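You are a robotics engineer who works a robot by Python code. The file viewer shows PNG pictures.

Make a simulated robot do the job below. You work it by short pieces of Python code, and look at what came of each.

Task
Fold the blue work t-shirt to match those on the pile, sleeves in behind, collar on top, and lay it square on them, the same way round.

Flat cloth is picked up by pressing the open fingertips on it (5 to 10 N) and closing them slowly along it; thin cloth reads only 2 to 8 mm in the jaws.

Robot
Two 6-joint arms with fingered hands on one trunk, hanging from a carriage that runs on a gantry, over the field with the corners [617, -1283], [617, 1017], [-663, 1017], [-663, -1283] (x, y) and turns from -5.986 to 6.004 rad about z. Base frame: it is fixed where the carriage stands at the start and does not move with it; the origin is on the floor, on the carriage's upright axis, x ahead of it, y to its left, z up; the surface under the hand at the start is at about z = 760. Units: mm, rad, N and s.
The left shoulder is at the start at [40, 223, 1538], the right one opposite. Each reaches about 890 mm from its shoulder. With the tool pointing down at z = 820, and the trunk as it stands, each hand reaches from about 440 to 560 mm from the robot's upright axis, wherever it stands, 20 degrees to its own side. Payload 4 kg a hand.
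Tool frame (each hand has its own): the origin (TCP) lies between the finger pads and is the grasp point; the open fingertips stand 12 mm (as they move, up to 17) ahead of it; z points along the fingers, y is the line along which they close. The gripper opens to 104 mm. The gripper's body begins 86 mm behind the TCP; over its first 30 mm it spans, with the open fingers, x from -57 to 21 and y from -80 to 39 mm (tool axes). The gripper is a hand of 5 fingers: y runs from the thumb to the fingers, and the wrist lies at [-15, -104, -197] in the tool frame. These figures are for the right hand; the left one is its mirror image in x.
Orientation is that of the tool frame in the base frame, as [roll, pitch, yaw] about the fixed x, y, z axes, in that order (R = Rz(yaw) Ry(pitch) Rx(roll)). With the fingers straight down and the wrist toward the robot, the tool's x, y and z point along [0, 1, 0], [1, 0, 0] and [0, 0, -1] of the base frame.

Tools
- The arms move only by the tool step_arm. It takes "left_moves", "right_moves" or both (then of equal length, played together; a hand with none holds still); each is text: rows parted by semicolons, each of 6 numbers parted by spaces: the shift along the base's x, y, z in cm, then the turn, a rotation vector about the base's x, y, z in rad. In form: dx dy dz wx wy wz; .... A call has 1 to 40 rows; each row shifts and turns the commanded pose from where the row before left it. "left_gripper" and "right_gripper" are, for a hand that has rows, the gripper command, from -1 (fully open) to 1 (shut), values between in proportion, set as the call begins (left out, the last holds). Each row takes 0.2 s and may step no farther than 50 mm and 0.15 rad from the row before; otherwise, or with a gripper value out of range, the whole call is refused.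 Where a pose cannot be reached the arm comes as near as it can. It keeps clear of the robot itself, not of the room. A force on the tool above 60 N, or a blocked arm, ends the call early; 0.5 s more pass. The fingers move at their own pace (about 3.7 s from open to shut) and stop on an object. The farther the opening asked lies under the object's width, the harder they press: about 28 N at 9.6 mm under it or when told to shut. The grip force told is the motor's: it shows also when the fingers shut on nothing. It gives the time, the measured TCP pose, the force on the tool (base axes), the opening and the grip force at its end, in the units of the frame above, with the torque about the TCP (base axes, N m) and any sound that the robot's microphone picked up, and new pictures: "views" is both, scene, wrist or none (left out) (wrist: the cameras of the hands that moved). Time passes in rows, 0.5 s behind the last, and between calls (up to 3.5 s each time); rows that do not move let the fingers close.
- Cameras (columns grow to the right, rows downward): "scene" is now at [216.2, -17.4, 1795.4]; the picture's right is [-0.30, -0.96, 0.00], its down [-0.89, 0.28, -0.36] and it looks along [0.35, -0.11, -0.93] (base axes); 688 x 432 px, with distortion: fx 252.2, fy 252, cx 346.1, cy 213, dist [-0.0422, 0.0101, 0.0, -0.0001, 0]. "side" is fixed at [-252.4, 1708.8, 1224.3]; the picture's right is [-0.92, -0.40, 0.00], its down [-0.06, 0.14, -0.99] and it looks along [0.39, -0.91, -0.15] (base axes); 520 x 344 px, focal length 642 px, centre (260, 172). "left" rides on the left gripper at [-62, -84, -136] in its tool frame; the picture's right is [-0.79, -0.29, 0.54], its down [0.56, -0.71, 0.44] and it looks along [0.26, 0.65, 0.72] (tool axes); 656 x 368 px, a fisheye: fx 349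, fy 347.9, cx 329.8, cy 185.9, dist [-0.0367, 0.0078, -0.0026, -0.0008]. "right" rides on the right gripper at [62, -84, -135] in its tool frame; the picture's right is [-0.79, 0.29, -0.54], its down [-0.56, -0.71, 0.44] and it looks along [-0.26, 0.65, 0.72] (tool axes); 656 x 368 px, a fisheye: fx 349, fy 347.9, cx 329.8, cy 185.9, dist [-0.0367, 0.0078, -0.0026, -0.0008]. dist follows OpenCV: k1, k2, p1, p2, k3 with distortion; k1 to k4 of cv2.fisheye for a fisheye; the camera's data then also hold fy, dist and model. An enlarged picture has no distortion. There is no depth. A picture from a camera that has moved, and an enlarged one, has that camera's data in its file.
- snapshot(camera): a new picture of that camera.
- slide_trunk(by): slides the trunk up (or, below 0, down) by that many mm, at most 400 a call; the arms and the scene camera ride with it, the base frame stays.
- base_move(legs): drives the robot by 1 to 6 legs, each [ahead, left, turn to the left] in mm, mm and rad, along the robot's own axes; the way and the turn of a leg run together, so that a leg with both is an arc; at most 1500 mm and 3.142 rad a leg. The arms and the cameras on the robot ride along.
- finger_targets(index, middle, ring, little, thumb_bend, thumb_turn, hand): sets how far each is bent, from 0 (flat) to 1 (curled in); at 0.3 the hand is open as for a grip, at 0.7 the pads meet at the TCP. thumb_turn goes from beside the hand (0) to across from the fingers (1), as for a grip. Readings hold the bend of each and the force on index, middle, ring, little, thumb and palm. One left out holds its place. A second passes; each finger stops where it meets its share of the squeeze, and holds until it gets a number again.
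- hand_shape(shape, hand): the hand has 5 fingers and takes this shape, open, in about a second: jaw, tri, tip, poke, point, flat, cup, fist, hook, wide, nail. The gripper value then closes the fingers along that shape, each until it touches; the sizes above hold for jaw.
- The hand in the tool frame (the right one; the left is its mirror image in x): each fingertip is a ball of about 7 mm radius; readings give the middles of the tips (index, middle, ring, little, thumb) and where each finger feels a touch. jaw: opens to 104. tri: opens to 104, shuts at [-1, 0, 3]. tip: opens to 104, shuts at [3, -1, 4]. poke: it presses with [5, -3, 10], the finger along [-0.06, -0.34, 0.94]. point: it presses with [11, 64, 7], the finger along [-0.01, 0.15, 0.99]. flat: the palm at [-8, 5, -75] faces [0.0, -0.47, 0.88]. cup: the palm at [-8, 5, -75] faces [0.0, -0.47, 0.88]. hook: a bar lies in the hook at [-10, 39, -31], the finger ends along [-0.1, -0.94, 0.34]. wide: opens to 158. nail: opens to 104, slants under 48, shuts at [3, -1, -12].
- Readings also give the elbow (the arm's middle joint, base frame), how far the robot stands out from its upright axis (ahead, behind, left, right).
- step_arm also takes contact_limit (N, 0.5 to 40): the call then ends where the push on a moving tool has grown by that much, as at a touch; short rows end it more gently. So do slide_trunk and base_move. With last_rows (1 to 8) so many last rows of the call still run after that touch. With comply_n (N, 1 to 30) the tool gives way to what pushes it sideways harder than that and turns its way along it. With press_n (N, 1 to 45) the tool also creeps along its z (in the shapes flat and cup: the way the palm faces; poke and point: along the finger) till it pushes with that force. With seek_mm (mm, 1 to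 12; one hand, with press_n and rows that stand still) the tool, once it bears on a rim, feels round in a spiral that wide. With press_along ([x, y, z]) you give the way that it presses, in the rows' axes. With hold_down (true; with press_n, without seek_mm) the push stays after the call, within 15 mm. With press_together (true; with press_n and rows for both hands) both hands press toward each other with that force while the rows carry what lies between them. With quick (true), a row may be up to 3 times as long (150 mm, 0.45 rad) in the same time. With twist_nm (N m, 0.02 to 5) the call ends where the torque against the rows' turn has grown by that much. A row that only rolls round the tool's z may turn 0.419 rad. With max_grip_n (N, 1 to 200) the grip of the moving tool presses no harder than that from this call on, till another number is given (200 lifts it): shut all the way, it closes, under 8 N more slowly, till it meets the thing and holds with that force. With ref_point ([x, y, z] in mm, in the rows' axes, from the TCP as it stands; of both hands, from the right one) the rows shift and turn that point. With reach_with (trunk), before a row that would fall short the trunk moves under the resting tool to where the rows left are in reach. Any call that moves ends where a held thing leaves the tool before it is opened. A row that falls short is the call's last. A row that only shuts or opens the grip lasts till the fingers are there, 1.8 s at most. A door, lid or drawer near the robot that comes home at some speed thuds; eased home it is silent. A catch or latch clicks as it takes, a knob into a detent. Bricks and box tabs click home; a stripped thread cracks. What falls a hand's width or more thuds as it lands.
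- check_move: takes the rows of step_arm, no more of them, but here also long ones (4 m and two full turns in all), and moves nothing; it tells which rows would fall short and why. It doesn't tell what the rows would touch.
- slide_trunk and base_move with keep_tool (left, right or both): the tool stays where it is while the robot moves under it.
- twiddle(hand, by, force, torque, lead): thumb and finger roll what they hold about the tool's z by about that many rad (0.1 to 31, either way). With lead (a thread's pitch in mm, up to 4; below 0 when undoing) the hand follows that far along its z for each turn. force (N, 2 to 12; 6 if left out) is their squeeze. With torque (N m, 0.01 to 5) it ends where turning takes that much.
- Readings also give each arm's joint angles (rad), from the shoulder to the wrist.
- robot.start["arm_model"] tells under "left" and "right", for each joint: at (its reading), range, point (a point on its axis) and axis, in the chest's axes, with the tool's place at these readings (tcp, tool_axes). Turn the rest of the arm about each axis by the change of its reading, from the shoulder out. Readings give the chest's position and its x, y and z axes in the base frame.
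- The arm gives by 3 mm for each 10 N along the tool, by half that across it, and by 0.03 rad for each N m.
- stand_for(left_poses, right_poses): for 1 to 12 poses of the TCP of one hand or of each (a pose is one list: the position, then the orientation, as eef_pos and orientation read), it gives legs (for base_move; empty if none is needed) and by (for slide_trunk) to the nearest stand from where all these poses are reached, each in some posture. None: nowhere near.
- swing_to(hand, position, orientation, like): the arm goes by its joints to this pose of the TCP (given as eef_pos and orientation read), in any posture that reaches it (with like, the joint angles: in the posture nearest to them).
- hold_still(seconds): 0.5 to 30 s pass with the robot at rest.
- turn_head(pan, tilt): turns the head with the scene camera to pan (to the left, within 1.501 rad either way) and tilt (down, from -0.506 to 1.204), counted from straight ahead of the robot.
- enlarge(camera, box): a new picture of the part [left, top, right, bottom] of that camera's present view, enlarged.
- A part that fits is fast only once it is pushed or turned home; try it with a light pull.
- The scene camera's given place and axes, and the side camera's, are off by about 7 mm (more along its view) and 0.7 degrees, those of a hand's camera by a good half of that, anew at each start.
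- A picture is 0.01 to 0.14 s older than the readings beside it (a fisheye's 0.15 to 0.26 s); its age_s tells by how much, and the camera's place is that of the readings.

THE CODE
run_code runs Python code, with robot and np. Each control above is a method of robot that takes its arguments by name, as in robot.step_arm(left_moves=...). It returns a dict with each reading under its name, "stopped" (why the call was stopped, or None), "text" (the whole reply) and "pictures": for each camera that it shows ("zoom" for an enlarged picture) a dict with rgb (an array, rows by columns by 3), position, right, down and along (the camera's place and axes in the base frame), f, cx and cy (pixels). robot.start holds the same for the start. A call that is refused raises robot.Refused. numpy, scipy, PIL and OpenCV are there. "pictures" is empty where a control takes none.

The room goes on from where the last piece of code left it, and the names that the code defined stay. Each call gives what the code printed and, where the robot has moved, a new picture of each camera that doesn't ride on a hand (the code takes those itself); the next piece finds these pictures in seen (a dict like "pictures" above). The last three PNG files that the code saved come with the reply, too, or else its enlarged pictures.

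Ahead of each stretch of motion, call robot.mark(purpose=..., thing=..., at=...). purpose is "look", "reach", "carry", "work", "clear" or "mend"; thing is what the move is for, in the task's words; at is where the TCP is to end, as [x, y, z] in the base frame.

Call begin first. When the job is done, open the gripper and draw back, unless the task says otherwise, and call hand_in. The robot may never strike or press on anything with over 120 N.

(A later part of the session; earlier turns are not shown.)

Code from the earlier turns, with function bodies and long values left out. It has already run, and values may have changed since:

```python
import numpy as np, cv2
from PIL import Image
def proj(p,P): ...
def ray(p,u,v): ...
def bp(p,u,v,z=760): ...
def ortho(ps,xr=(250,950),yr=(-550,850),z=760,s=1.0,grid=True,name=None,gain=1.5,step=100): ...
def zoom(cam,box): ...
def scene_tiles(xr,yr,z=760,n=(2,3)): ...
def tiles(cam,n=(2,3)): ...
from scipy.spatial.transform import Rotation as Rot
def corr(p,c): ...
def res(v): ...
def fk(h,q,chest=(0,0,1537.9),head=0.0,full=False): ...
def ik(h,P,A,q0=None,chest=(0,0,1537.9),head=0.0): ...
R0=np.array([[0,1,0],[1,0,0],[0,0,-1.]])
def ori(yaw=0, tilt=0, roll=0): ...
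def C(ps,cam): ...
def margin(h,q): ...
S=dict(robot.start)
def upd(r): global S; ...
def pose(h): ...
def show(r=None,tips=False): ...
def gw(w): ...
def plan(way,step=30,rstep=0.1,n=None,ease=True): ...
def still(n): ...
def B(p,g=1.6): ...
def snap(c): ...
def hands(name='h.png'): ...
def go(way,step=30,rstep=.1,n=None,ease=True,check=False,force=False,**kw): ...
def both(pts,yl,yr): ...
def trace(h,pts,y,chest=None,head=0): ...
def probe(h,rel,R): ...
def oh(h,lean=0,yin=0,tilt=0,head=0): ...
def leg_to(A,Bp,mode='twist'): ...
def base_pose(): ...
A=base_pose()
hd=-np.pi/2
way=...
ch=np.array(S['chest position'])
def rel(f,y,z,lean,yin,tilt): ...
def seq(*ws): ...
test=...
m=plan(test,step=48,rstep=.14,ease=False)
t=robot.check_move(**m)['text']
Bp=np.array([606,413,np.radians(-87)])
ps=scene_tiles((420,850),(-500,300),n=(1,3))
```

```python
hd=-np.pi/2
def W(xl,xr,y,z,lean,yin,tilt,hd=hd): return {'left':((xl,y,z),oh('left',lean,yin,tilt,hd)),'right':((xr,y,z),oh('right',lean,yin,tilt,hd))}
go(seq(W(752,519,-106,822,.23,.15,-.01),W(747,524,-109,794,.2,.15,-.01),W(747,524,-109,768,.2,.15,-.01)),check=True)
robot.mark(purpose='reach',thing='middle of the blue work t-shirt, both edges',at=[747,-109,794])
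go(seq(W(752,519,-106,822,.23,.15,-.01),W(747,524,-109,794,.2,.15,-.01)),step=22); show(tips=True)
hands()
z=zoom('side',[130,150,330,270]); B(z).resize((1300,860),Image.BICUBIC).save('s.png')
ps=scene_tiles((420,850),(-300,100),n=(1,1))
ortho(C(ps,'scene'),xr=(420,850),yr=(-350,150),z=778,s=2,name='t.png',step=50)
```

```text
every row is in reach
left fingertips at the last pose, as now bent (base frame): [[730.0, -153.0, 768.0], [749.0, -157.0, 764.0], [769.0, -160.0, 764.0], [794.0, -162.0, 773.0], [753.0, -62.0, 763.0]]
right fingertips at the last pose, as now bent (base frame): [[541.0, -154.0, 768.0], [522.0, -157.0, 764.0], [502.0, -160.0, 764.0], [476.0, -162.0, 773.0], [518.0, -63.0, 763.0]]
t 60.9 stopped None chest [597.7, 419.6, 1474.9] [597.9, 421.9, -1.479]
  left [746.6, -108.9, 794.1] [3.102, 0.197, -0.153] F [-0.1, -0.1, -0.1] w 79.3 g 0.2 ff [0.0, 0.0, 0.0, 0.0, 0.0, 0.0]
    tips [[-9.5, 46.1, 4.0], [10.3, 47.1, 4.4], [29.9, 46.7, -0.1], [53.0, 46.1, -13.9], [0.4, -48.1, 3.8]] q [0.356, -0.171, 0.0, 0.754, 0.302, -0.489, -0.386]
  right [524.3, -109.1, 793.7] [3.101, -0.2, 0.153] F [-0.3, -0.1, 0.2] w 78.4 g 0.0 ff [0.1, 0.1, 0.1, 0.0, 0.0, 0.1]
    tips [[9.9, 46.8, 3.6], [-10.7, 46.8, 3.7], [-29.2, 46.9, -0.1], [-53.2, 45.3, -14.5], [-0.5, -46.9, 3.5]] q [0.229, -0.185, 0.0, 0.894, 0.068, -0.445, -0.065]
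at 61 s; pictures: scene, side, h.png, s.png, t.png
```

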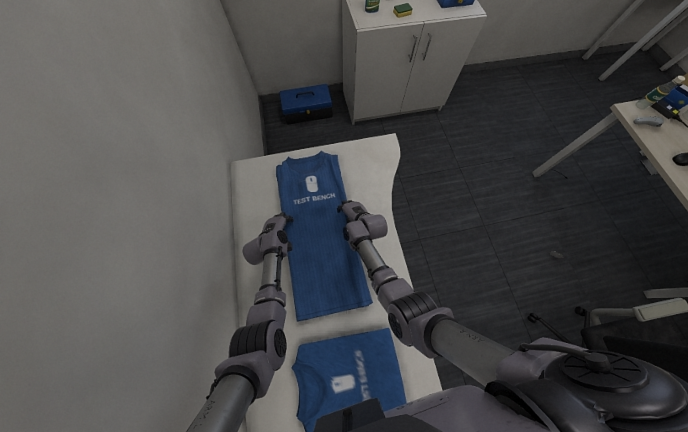

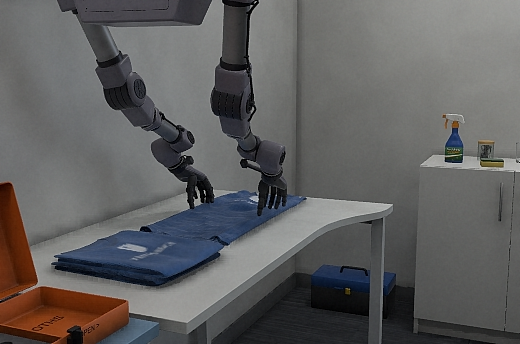

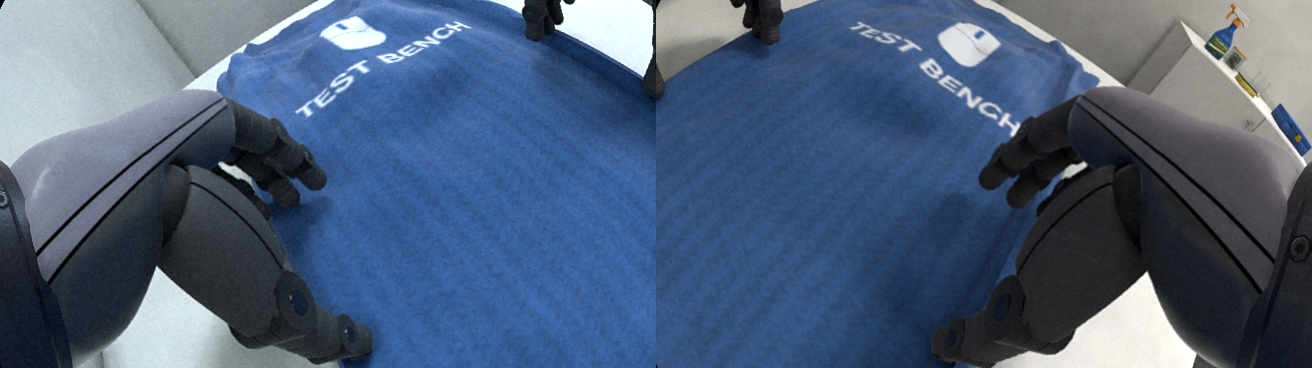

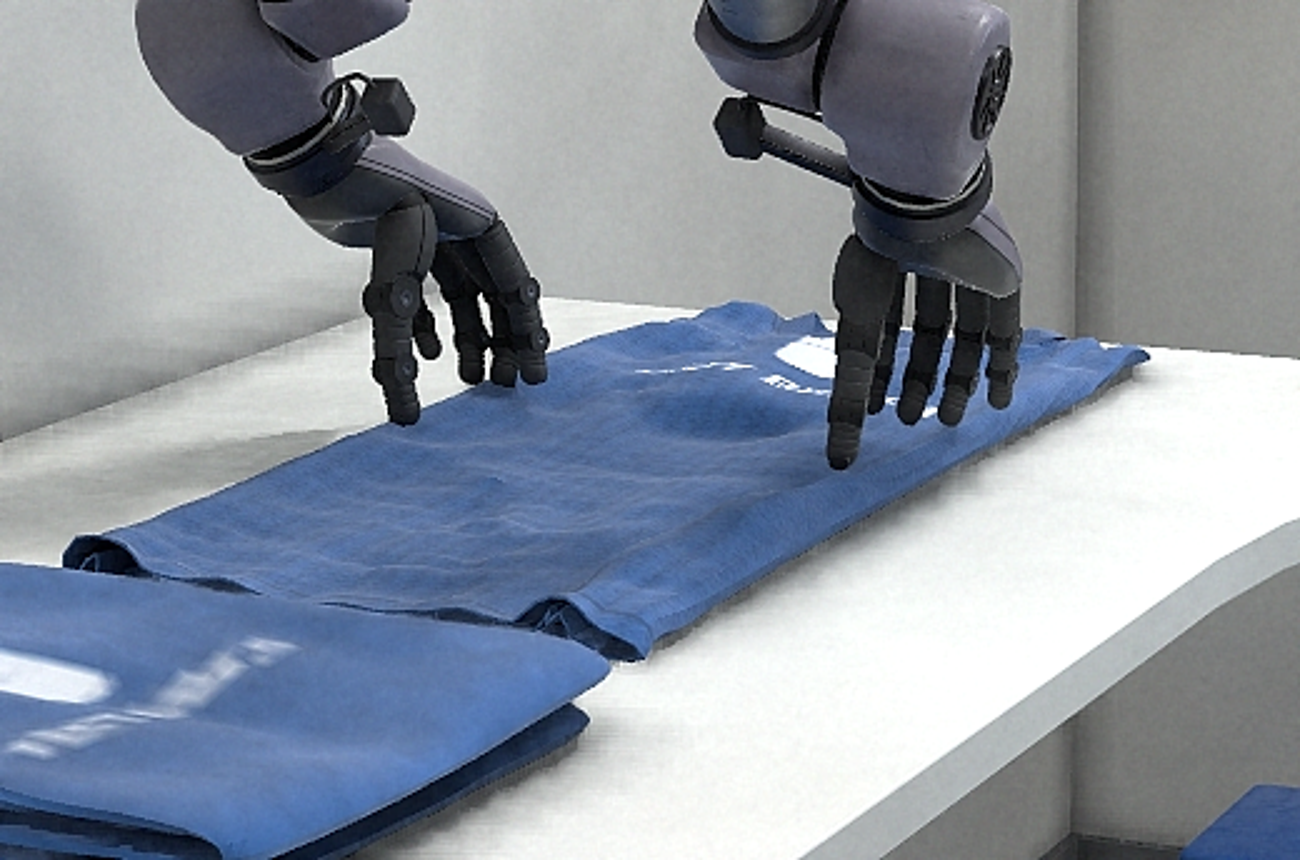

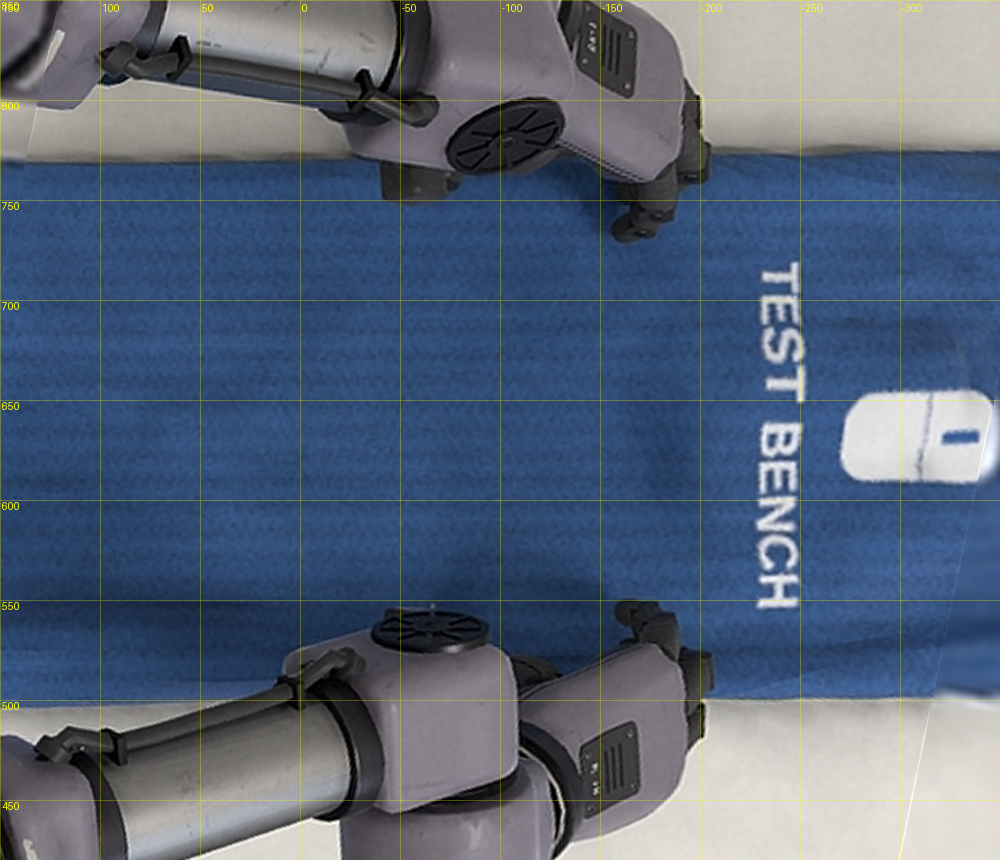

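```python
robot.mark(purpose='work',thing='pinch up the middle of the blue work t-shirt',at=[747,-109,774])
d='0 0 -0.5 0 0 0; 0 0 -0.5 0 0 0; 0 0 -0.3 0 0 0; '+still(5)
try:
    upd(robot.step_arm(left_moves=d,right_moves=d,press_n=8,press_along=[0,0,-1])); PA=dict(press_along=[0,0,-1])
except robot.Refused as e:
    print(e); PA={}; upd(robot.step_arm(left_moves=d,right_moves=d,press_n=8))
show(tips=True); print([l for l in S['text'].split('\n') if 'press' in l or 'reach' in l or 'mean' in l])
ok=all(S[h+'_ft_force'][2]>5 for h in('left','right'))
if ok:
    upd(robot.step_arm(left_moves=still(15),right_moves=still(15),press_n=8,left_gripper=1,right_gripper=1,**PA)); show(tips=True)
hands()
z=zoom('side',[130,150,330,270]); B(z).resize((1300,860),Image.BICUBIC).save('s.png')
ps=scene_tiles((420,850),(-500,300),n=(1,3))
ortho(C(ps,'scene'),xr=(400,900),yr=(-550,330),z=775,s=1.5,name='t.png',step=50)
```

```text
t 63.0 stopped None chest [597.8, 419.1, 1474.9] [597.9, 421.9, -1.479]
  left [747.9, -111.8, 775.7] [3.108, 0.197, -0.15] F [0.3, 1.0, 8.0] w 76.0 g 2.7 ff [0.1, 0.0, 0.0, 0.0, 0.0, 0.0]
    tips [[-8.9, 43.2, 4.1], [10.2, 45.6, 4.2], [29.7, 41.4, 0.1], [51.9, 41.9, -12.6], [0.4, -45.7, 3.0]] q [0.454, -0.159, 0.0, 0.534, 0.405, -0.379, -0.476]
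  right [524.2, -111.5, 775.6] [3.102, -0.2, 0.153] F [-0.4, 1.1, 8.8] w 81.0 g 4.5 ff [0.1, 0.1, 0.0, 0.0, 0.0, 0.1]
    tips [[9.8, 43.5, 4.9], [-10.4, 46.4, 4.6], [-29.8, 42.9, -0.3], [-52.4, 42.7, -12.9], [0.3, -46.8, 3.4]] q [0.288, -0.175, 0.0, 0.742, 0.096, -0.353, -0.079]
['left_mean force: [-0.13, 1.25, 9.56]', 'right_mean force: [-0.13, 1.17, 8.74]']
t 66.3 stopped None chest [597.7, 418.4, 1475.0] [597.9, 421.9, -1.479]
  left [747.3, -114.6, 776.3] [3.09, 0.195, -0.155] F [-0.4, -2.2, 7.9] w 10.2 g 28.0 ff [0.0, 0.1, 0.0, 0.1, 0.1, 0.0]
    tips [[-6.6, 13.5, 4.3], [10.6, 13.6, 3.7], [26.5, 7.9, 1.0], [44.7, 7.4, -11.9], [-1.7, -3.8, -0.6]] q [0.452, -0.157, 0.0, 0.536, 0.429, -0.365, -0.504]
  right [524.3, -114.3, 776.1] [3.09, -0.199, 0.155] F [-0.3, -1.0, 8.7] w 10.4 g 28.0 ff [0.0, 0.1, 0.0, 0.0, 0.0, 0.1]
    tips [[7.5, 15.3, 3.9], [-10.1, 14.4, 4.7], [-26.6, 12.5, -1.6], [-44.9, 8.1, -11.4], [1.2, -2.9, -0.4]] q [0.29, -0.175, 0.0, 0.735, 0.103, -0.337, -0.087]
at 66 s; pictures: scene, side, h.png, s.png, t.png
```

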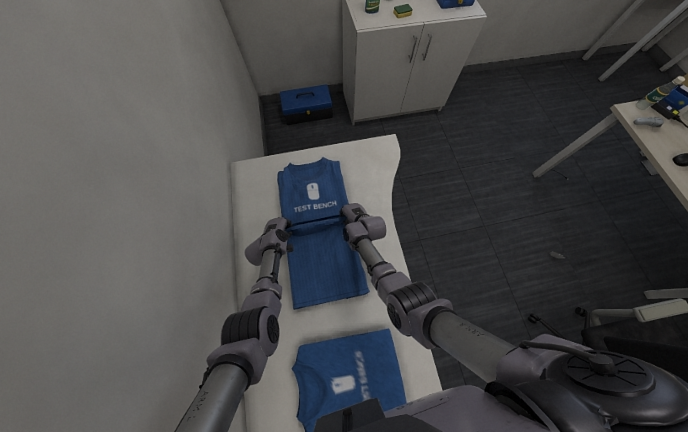

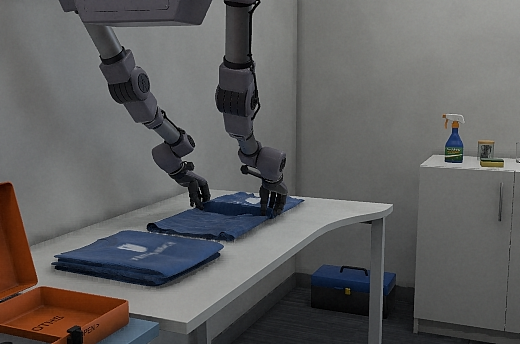

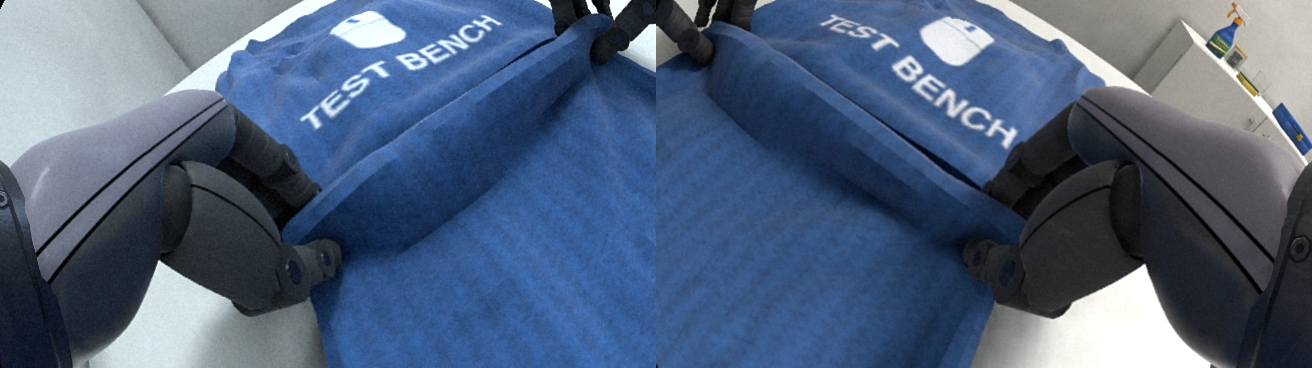

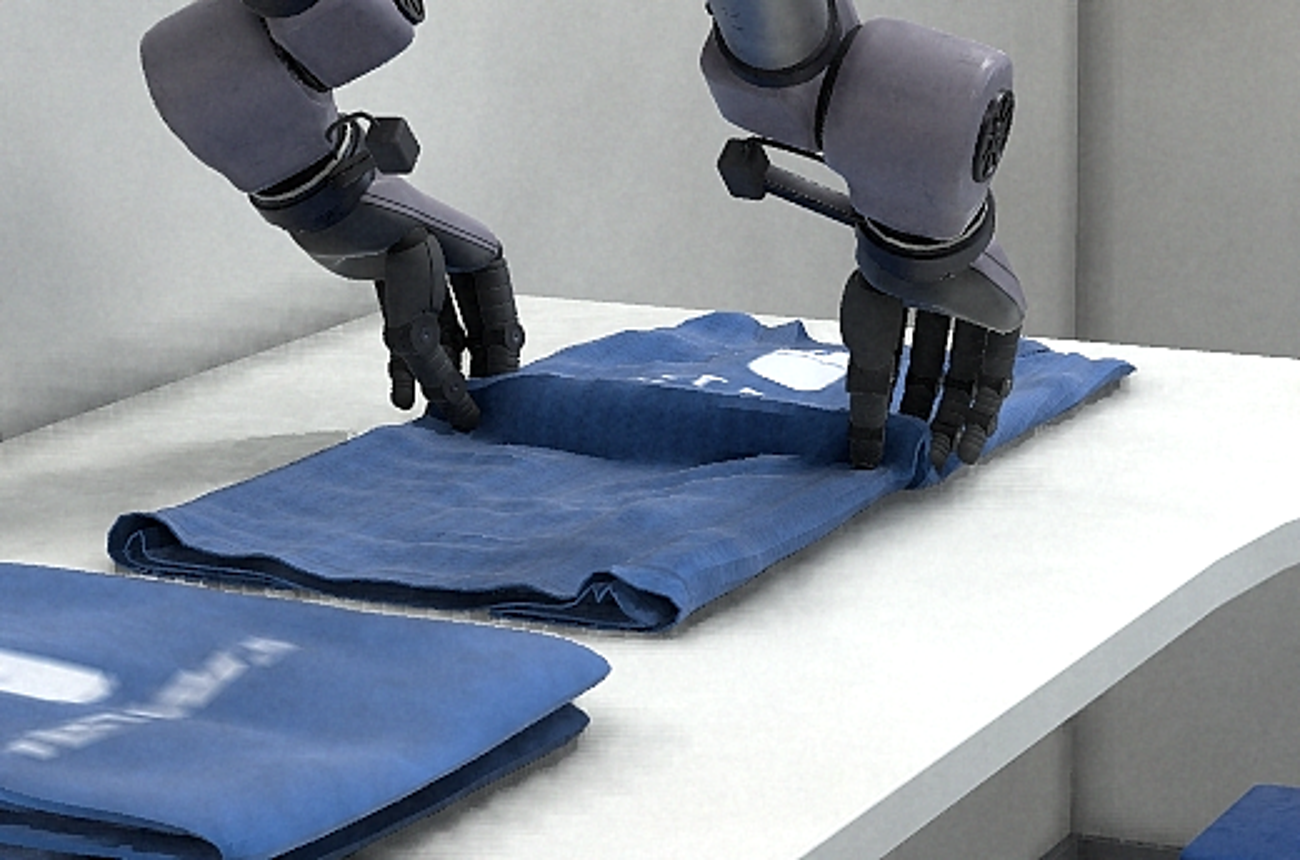

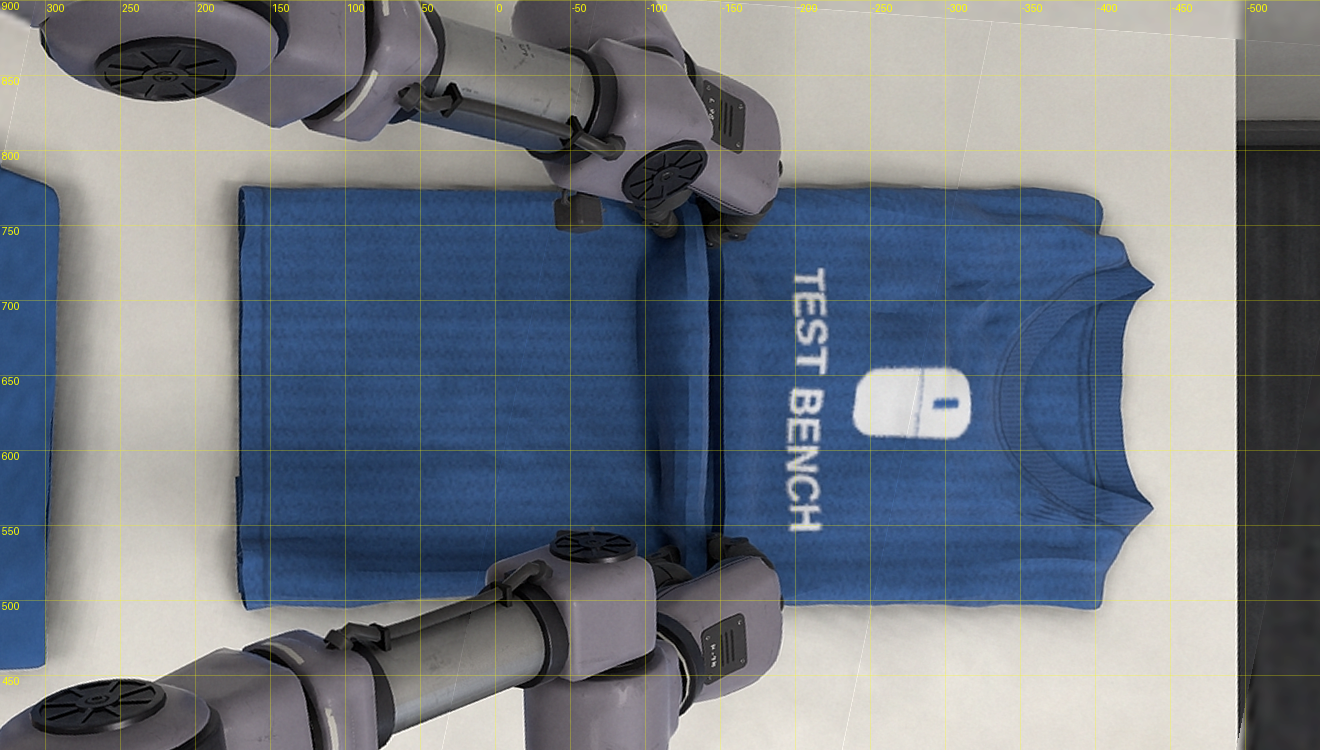

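```python
w1=[W(747.5,524,-120,812,.22,.15,-.03),W(748,523.5,-170,920,.32,.15,-.02)]
w2=[W(750,525.5,-235,1040,.39,.15,0),W(762,538,-275,1150,.42,.15,0)]
go(seq(*w1,*w2),step=30,check=True)
robot.mark(purpose='work',thing='fold the blue work t-shirt in half by lifting its middle',at=[762,-275,1150])
go(seq(*w1),step=20); show(tips=True)
hands()
z=zoom('side',[130,130,340,265]); B(z).resize((1300,860),Image.BICUBIC).save('s.png')
z=zoom('scene',[240,140,400,310]); B(z).resize((1300,818),Image.BICUBIC).save('t.png')
```

```text
every row is in reach
left fingertips at the last pose, as now bent (base frame): [[752.0, -282.0, 1146.0], [767.0, -285.0, 1140.0], [784.0, -281.0, 1135.0], [806.0, -283.0, 1140.0], [761.0, -265.0, 1148.0]]
right fingertips at the last pose, as now bent (base frame): [[548.0, -283.0, 1145.0], [532.0, -285.0, 1138.0], [514.0, -285.0, 1136.0], [493.0, -284.0, 1139.0], [538.0, -266.0, 1147.0]]
t 68.8 stopped None chest [597.7, 419.6, 1474.9] [597.9, 421.9, -1.479]
  left [748.4, -164.5, 916.6] [3.083, 0.317, -0.153] F [-0.5, -0.1, -0.8] w 5.6 g 28.1 ff [0.0, 0.0, 0.1, 0.0, 0.0, 0.0]
    tips [[-7.6, 13.5, 4.9], [10.2, 13.4, 5.0], [26.0, 2.0, -1.9], [44.7, 5.1, -12.6], [-2.3, -3.6, -0.4]] q [0.375, -0.162, 0.0, 1.127, 0.316, -0.874, -0.239]
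  right [523.3, -165.3, 915.7] [3.085, -0.314, 0.157] F [0.2, -0.1, -0.2] w 7.3 g 28.1 ff [0.0, 0.0, 0.0, 0.0, 0.1, 0.1]
    tips [[7.5, 15.3, 3.9], [-10.0, 13.1, 4.9], [-27.8, 11.7, -1.0], [-44.1, 7.0, -11.5], [2.7, -3.2, -0.6]] q [0.26, -0.162, 0.0, 1.272, 0.183, -0.841, -0.04]
at 69 s; pictures: scene, side, h.png, s.png, t.png
```

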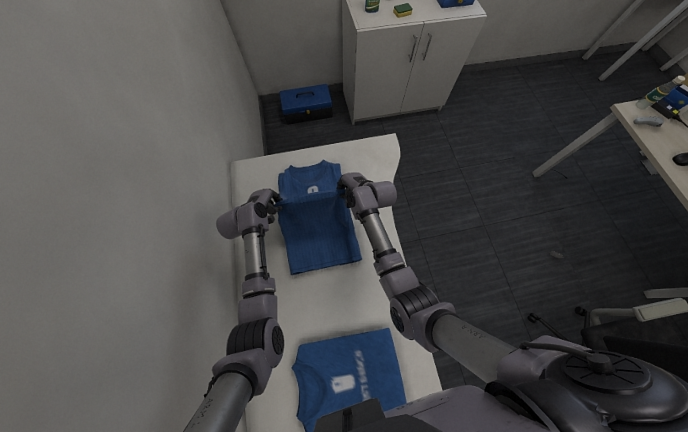

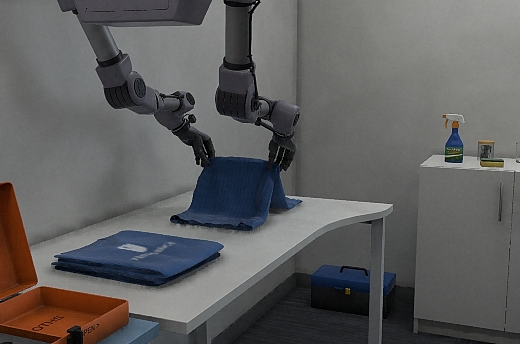

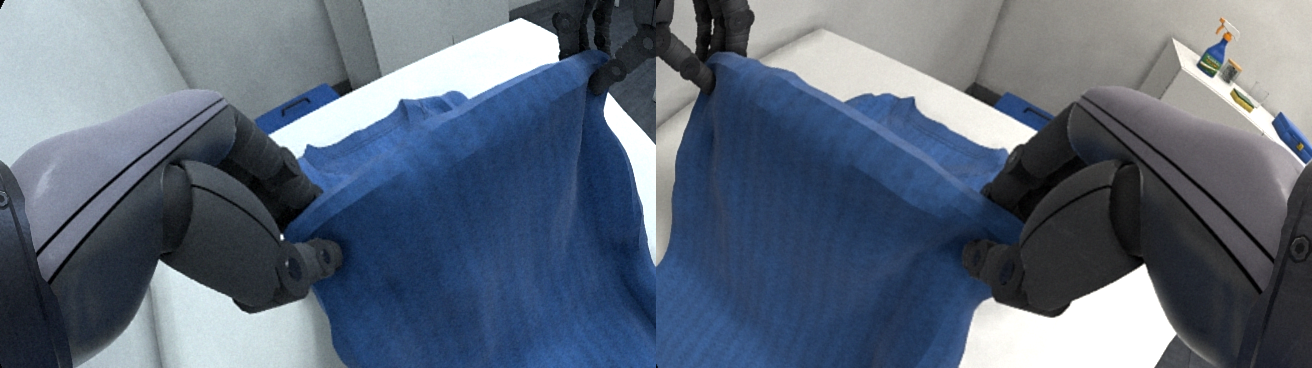

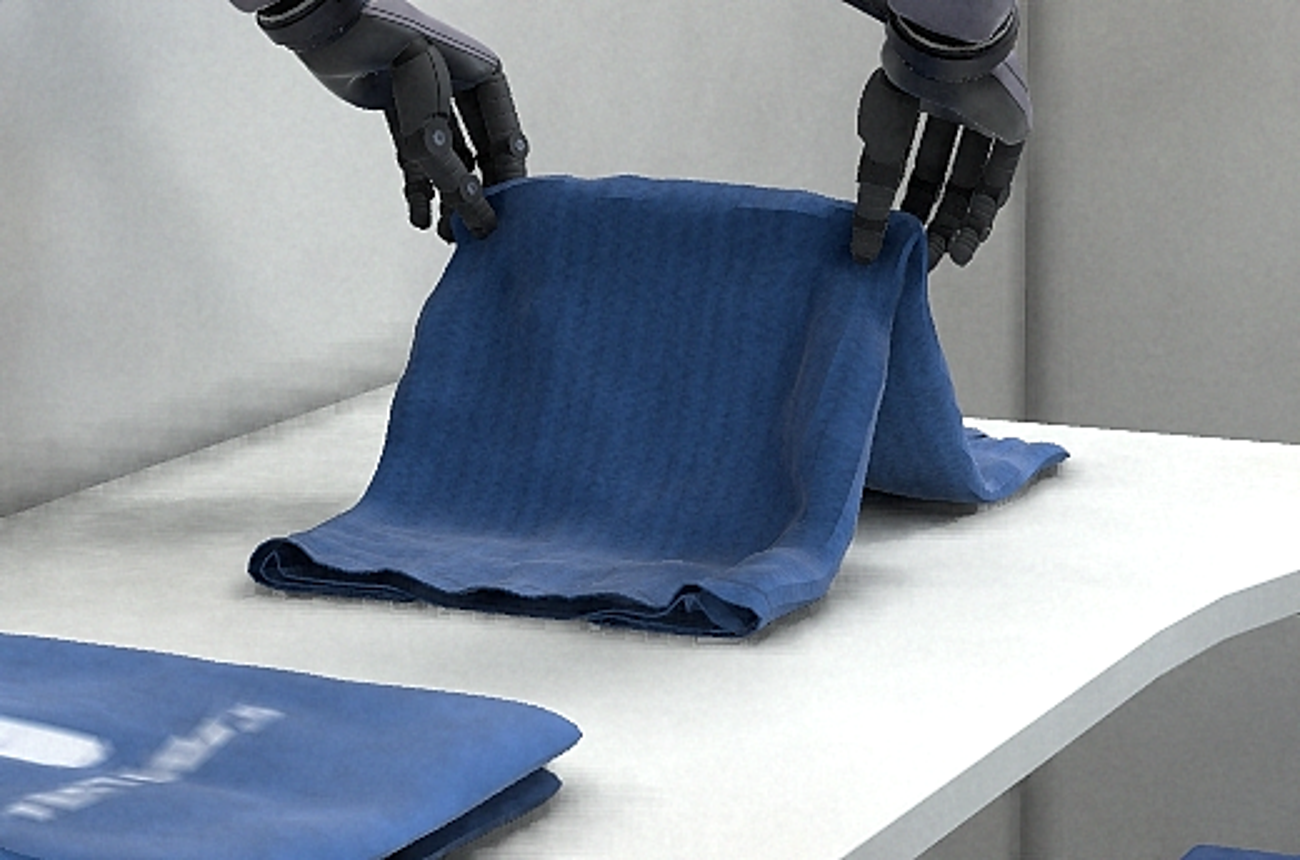

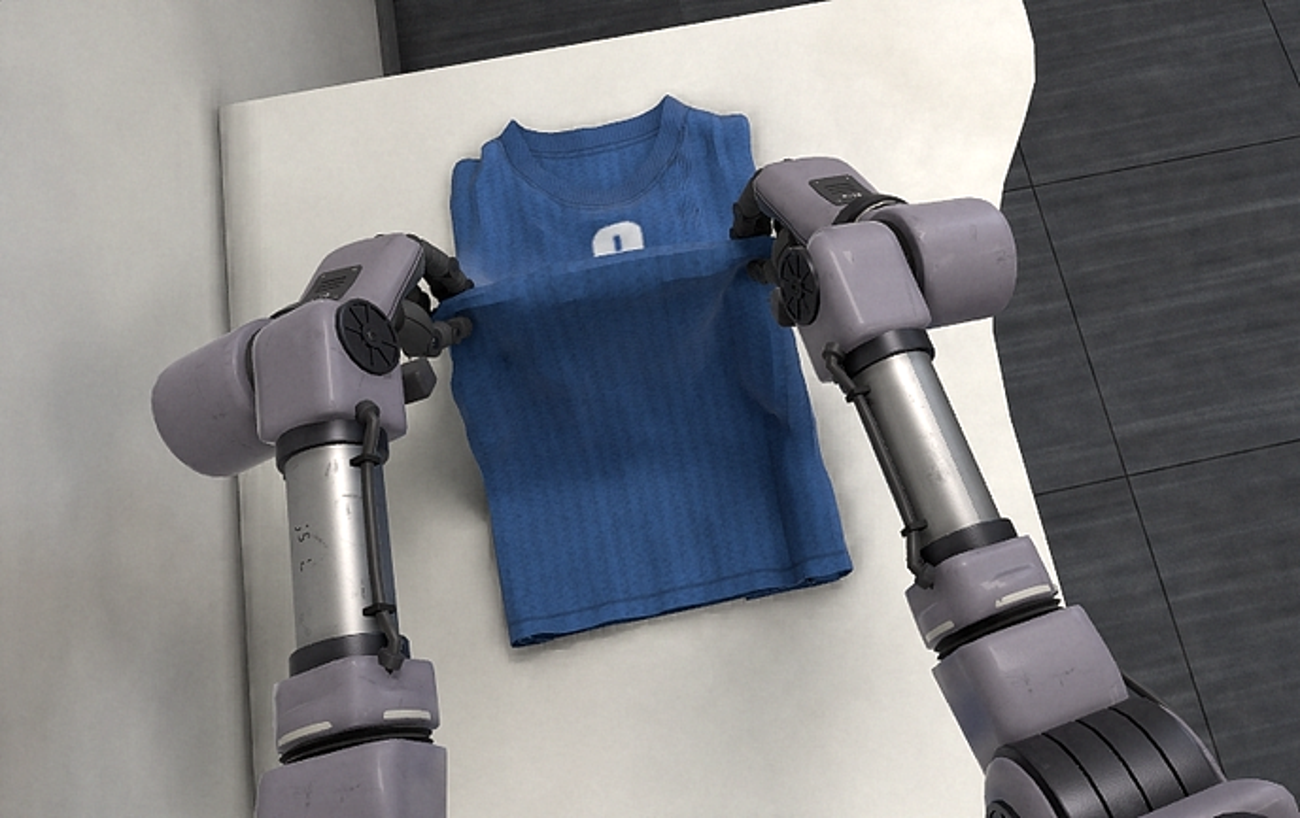

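```python
def relw(f,y,z,lean,yin,tilt,dy=0):
    b=base_pose(); H=Rot.from_euler('z',b[2]).as_matrix(); ch=np.array(S['chest position'])
    return {h:(ch+H@np.array([f,s*y+dy,z]),oh(h,lean,yin,tilt,b[2])) for h,s in(('left',1),('right',-1))}
go(seq(W(752,527,-232,1040,.39,.15,0),relw(690,112.5,-325,.42,.15,0)),step=20); show(tips=True)
hands()
z=zoom('side',[150,90,370,235]); B(z).resize((1300,860),Image.BICUBIC).save('s.png')
z=zoom('scene',[220,100,400,260]); B(z).resize((1300,818),Image.BICUBIC).save('t.png')
```

```text
t 73.0 stopped None chest [597.6, 419.8, 1474.9] [597.9, 421.9, -1.479]
  left [770.5, -257.1, 1149.5] [3.077, 0.416, -0.077] F [-0.4, 0.1, -1.0] w 3.1 g 27.7 ff [0.0, 0.1, 0.1, 0.1, 0.0, 0.1]
    tips [[-7.2, 13.5, 5.0], [10.3, 12.5, 5.7], [26.0, 2.0, -1.9], [44.7, 4.7, -11.7], [-2.3, -3.6, -0.4]] q [0.707, -0.131, 0.0, 1.304, 0.3, -1.314, 0.07]
  right [546.9, -276.5, 1149.4] [3.071, -0.416, 0.25] F [-0.2, -0.3, -0.4] w 7.2 g 27.6 ff [0.1, 0.0, 0.0, 0.0, 0.0, 0.0]
    tips [[7.5, 15.3, 3.9], [-9.5, 12.2, 5.6], [-27.0, 8.7, -0.4], [-44.1, 7.0, -11.5], [2.7, -2.8, -0.1]] q [0.698, -0.131, 0.0, 1.316, 0.297, -1.311, 0.075]
at 74 s; pictures: scene, side, h.png, s.png, t.png
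```

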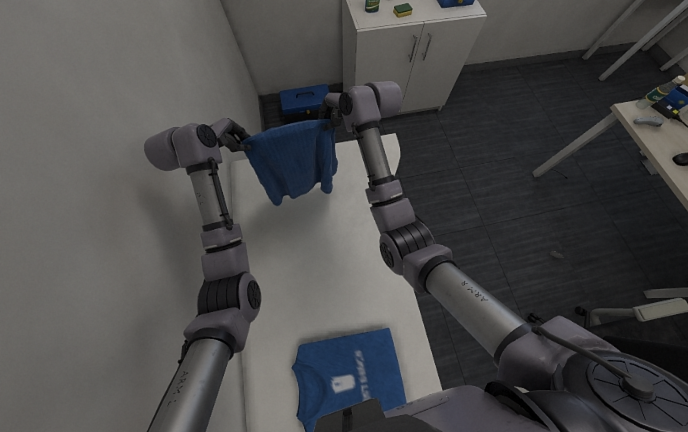

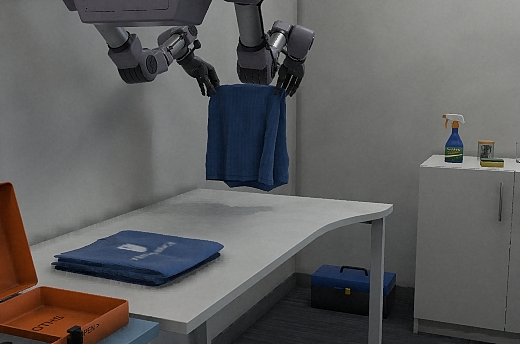

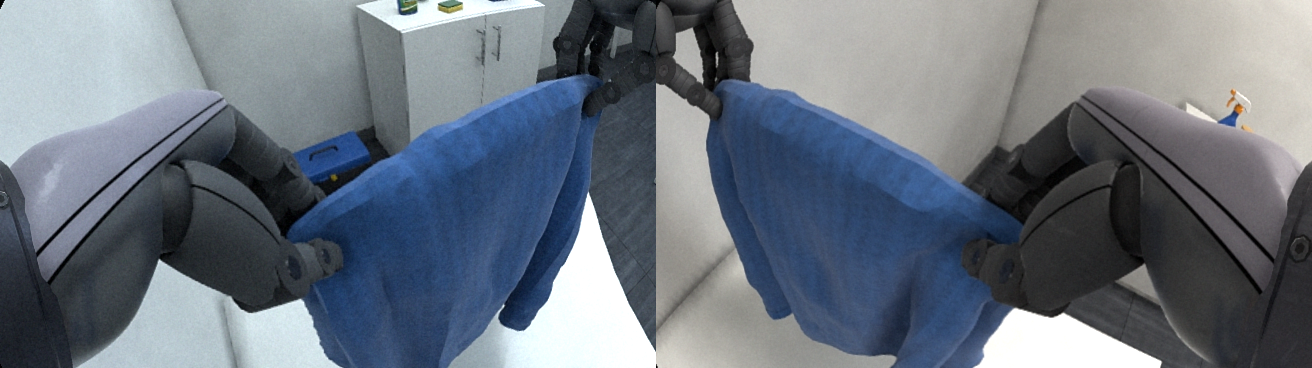

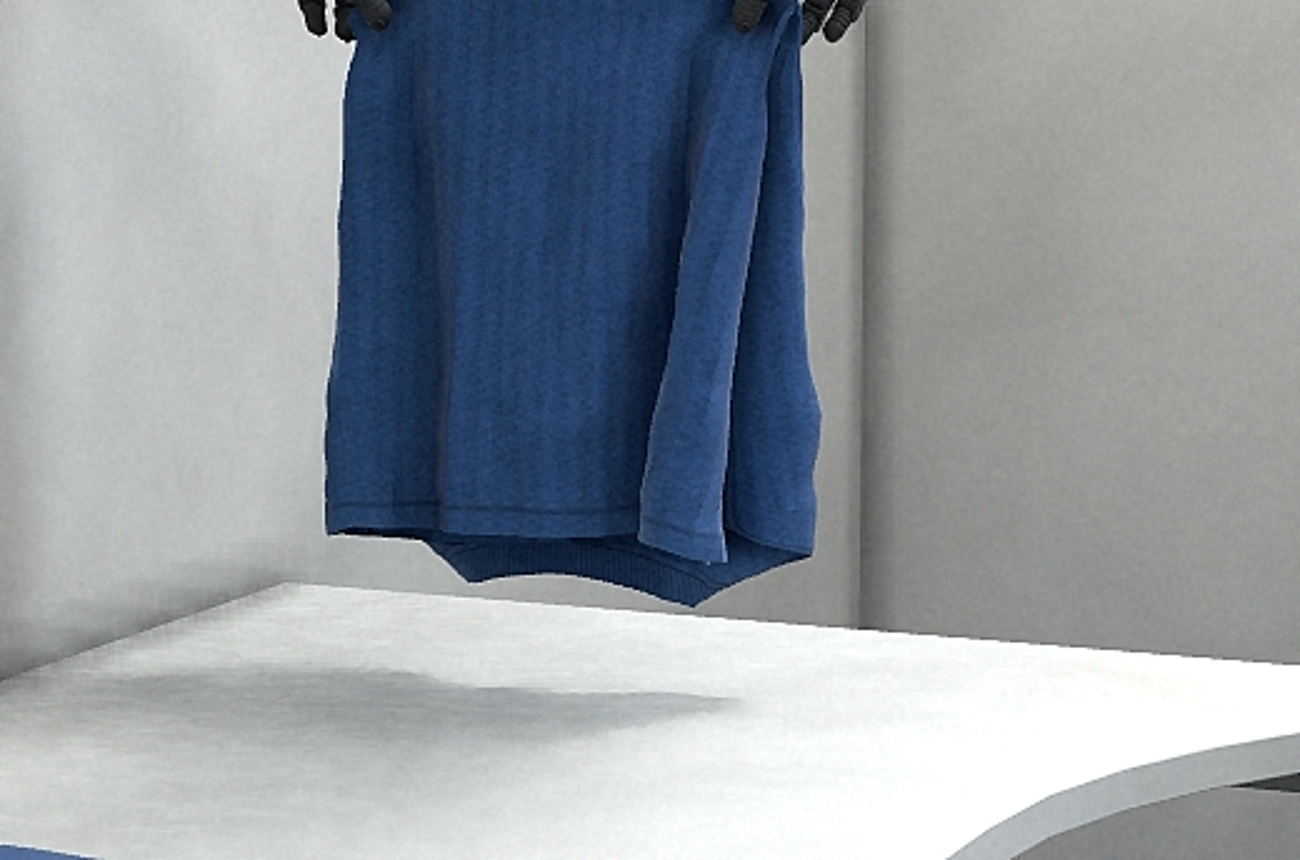

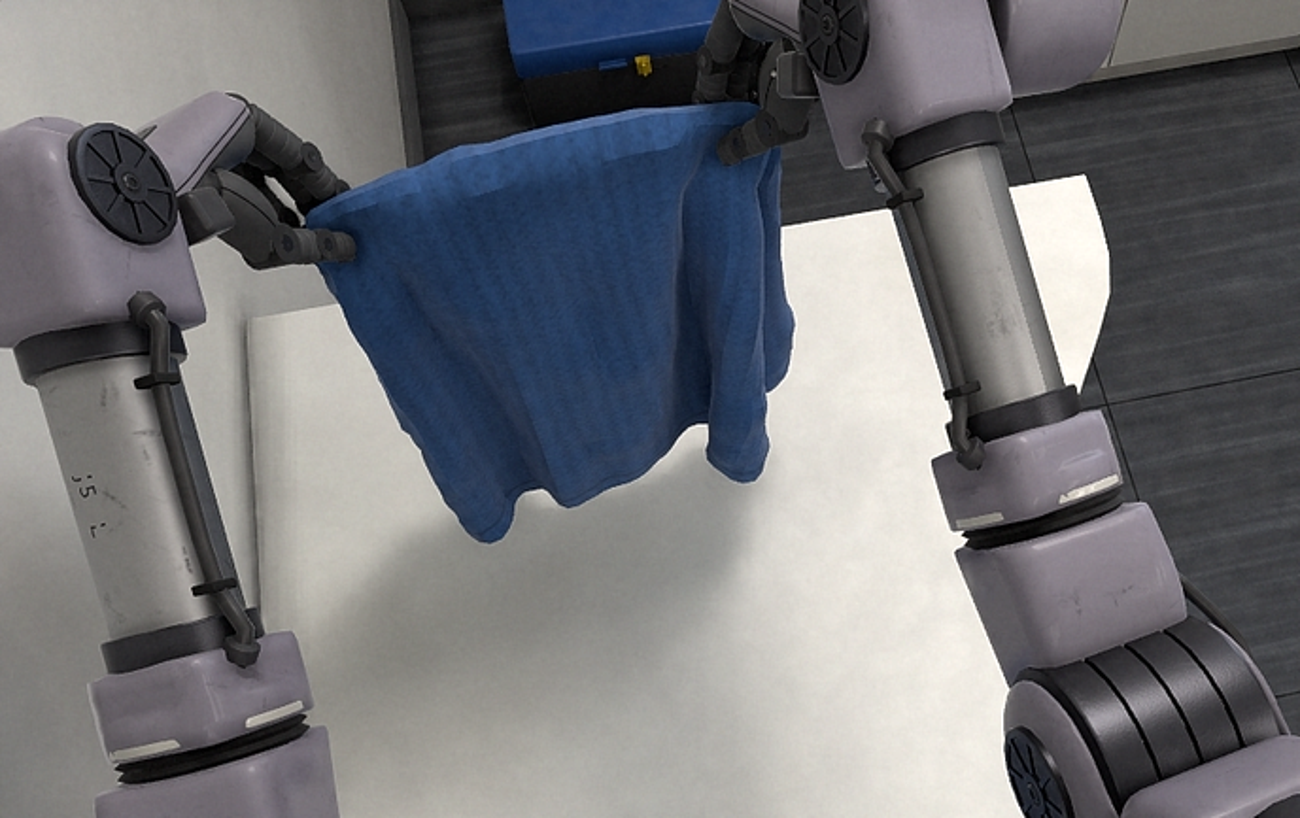

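```python
print(S['stands out'],S['left_elbow'],S['right_elbow'])
b=base_pose(); ch=np.array(S['chest position'])
P,A,pts=fk('left',S['left_joint angles'],chest=ch,head=b[2],full=True); print(np.array(pts).round(),P.round())
a=zoom('left',[230,150,420,330]); c=zoom('right',[236,150,426,330])
im=Image.new('RGB',(1312,368)); im.paste(B(a),(0,0)); im.paste(B(c),(656,0)); im.save('h.png')
z=zoom('side',[170,60,330,200]); B(z,2).resize((1300,860),Image.BICUBIC).save('s.png')
def sweep(A,legs,body):
    A=np.array(A,float); out=[]
    for l in legs:
        for t in np.linspace(0,1,9)[1:]:
            th=l[2]*t
            V=np.eye(2)*t if abs(l[2])<1e-6 else np.array([[np.sin(th),-(1-np.cos(th))],[1-np.cos(th),np.sin(th)]])/l[2]
            R2=lambda a:np.array([[np.cos(a),-np.sin(a)],[np.sin(a),np.cos(a)]])
            p=A[:2]+R2(A[2])@V@np.array(l[:2]); a=A[2]+th
            w=p+body@R2(a).T; out.append([*p,np.degrees(a),w[:,0].max(),*w[0]])
        A=np.array([*p,a])
    return np.array(out).round()
L=S['stands out'][2]
body=np.array([[690,0],[760,190],[650,L],[540,L],[760,-190]])
M=np.array([230,500,np.radians(-50)]); E=np.array([120,437,0.])
legs=[leg_to(b,M),leg_to(M,E)]; print(legs); print(sweep(b,legs,body))
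print(sweep(b,[leg_to(b,E)],body))
```

```text
[740.0, 90.0, 280.0, 280.0] [800.0, 152.0, 1235.0] [446.0, 122.0, 1233.0]
[[ 753.  394. 1475.]
 [ 823.  400. 1475.]
 [ 816.  333. 1397.]
 [ 800.  152. 1235.]
 [ 802.   50. 1250.]
 [ 870. -147. 1318.]
 [ 850. -182. 1280.]] [ 771. -257. 1150.]
[[-218.47367192624316, -313.5009373979255, 0.6086125594762247], [-75.44000741650362, -106.94676731649044, 0.8726646259971648]]
[[ 555.  442.  -81.  939.  669. -239.]
 [ 511.  461.  -76.  939.  677. -209.]
 [ 466.  476.  -72.  935.  682. -179.]
 [ 420.  488.  -67.  928.  685. -149.]
 [ 373.  496.  -63.  917.  685. -119.]
 [ 325.  501.  -59.  902.  684.  -88.]
 [ 278.  502.  -54.  884.  680.  -58.]
 [ 230.  500.  -50.  864.  674.  -29.]
 [ 214.  498.  -44.  894.  712.   21.]
 [ 198.  494.  -38.  917.  745.   74.]
 [ 183.  488.  -31.  931.  773.  130.]
 [ 168.  481.  -25.  937.  793.  189.]
 [ 154.  472.  -19.  935.  808.  250.]
 [ 142.  461.  -12.  925.  815.  312.]
 [ 130.  450.   -6.  906.  816.  375.]
 [ 120.  437.    0.  880.  810.  437.]]
[[ 547.  461.  -74.  993.  734. -203.]
 [ 489.  493.  -64. 1029.  796. -126.]
 [ 427.  513.  -53. 1042.  842.  -39.]
 [ 362.  521.  -42. 1051.  871.   56.]
 [ 297.  517.  -32. 1043.  883.  154.]
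 [ 233.  502.  -21. 1010.  876.  252.]
 [ 174.  475.  -11.  956.  852.  348.]
 [ 120.  437.    0.  880.  810.  437.]]
at 74 s; pictures: h.png, s.png
```

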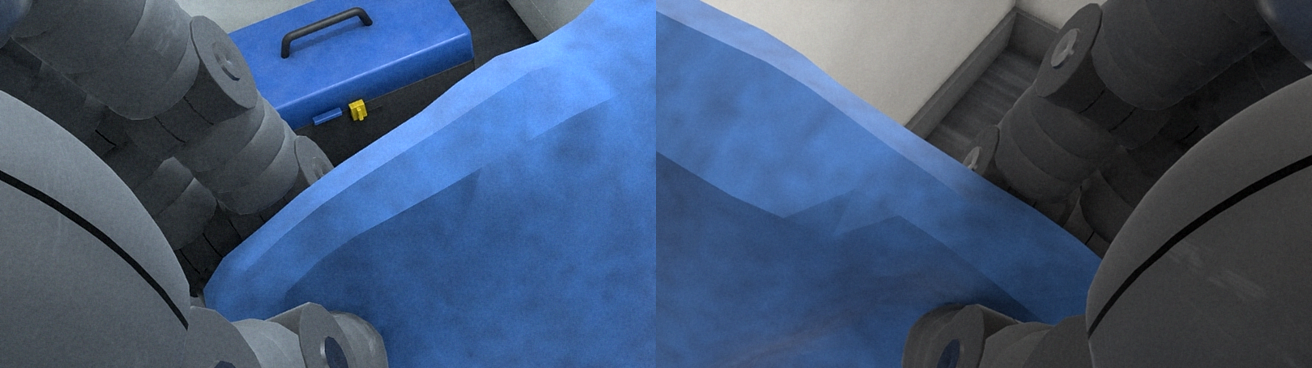

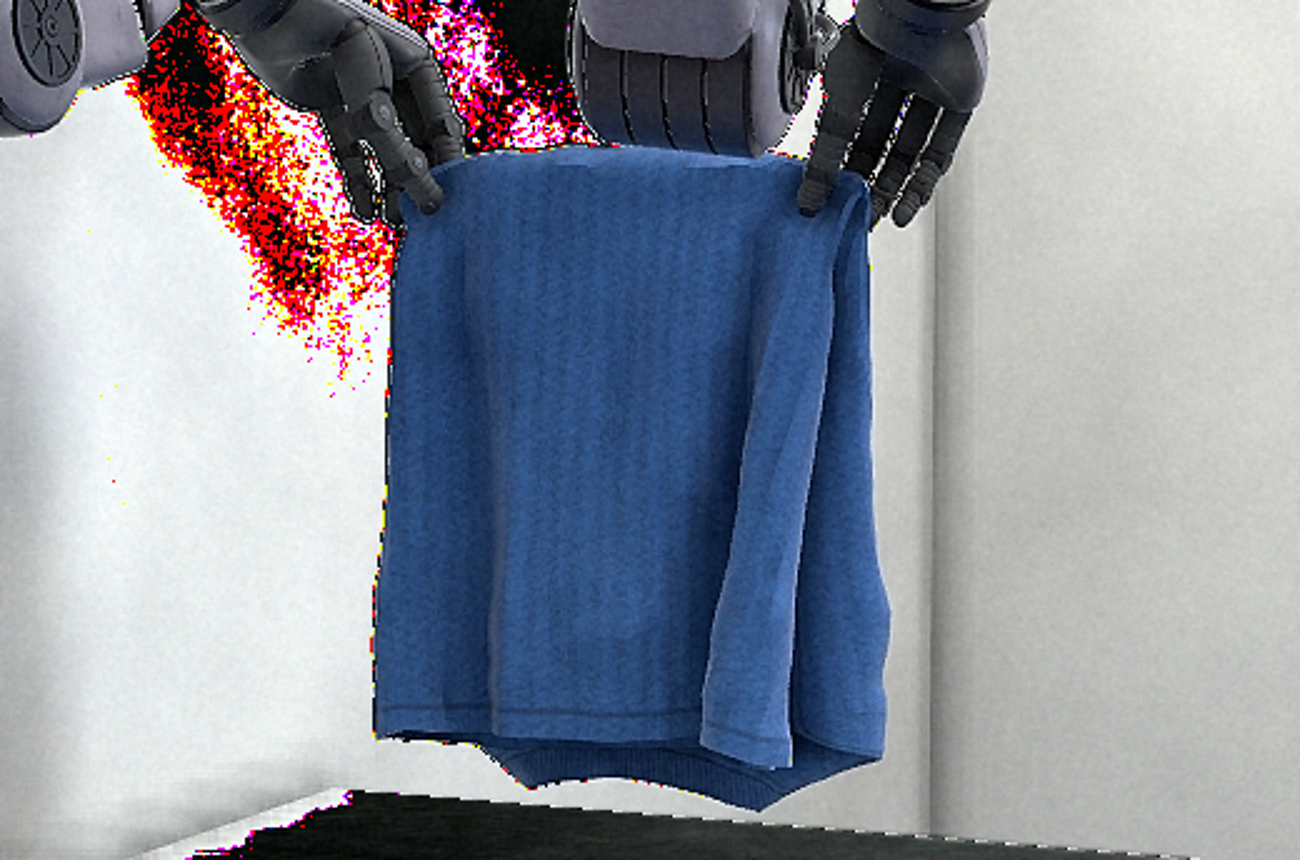

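```python
def B(p,g=1.6): return Image.fromarray(np.clip(p['rgb'].astype(float)*g,0,255).astype(np.uint8))
M=np.array([190,490,np.radians(-50)]); E=np.array([112,438,0.])
legs=[leg_to(b,M),leg_to(M,E)]; sw=sweep(b,legs,body); print(sw[:,3])
robot.mark(purpose='carry',thing='folded blue work t-shirt to the pile',at=[802,550,1150])
upd(robot.base_move(legs=legs)); show(tips=True); print(base_pose(),S['stands out'])
hands()
z=zoom('side',[0,70,300,300]); B(z).resize((1300,860),Image.BICUBIC).save('s.png')
ps=scene_tiles((400,900),(230,640),z=792,n=(2,2))
ortho(C(ps,'scene'),xr=(400,900),yr=(220,660),z=792,s=2,name='t.png',step=50)
```

```text
[933. 928. 920. 907. 891. 872. 849. 824. 859. 885. 904. 914. 916. 910. 895. 872.]
t 79.5 stopped None chest [117.6, 439.8, 1474.9] [118.8, 439.8, -0.027]
  left [810.2, 530.5, 1149.3] [3.077, 0.416, 1.373] F [0.1, -0.4, -1.3] w 1.2 g 28.1 ff [0.0, 0.0, 0.0, 0.0, 0.0, 0.1]
    tips [[-6.5, 11.5, 5.5], [9.5, 14.2, 7.2], [25.9, 2.8, -2.1], [43.8, 2.6, -12.3], [1.1, -2.7, -0.6]] q [0.707, -0.131, 0.0, 1.302, 0.302, -1.314, 0.068]
  right [803.1, 306.6, 1149.7] [3.071, -0.416, 1.701] F [0.4, -0.2, -0.3] w 3.1 g 28.4 ff [0.0, 0.1, 0.0, 0.0, 0.0, 0.0]
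    tips [[7.2, 14.6, 5.5], [-10.0, 8.9, 5.0], [-26.1, 4.4, -1.5], [-43.9, 3.1, -11.5], [6.7, -4.6, 0.6]] q [0.7, -0.133, 0.0, 1.314, 0.297, -1.309, 0.075]
[117.6  439.8   -0.03] [740.0, 90.0, 280.0, 280.0]
at 80 s; pictures: scene, side, h.png, s.png, t.png
```

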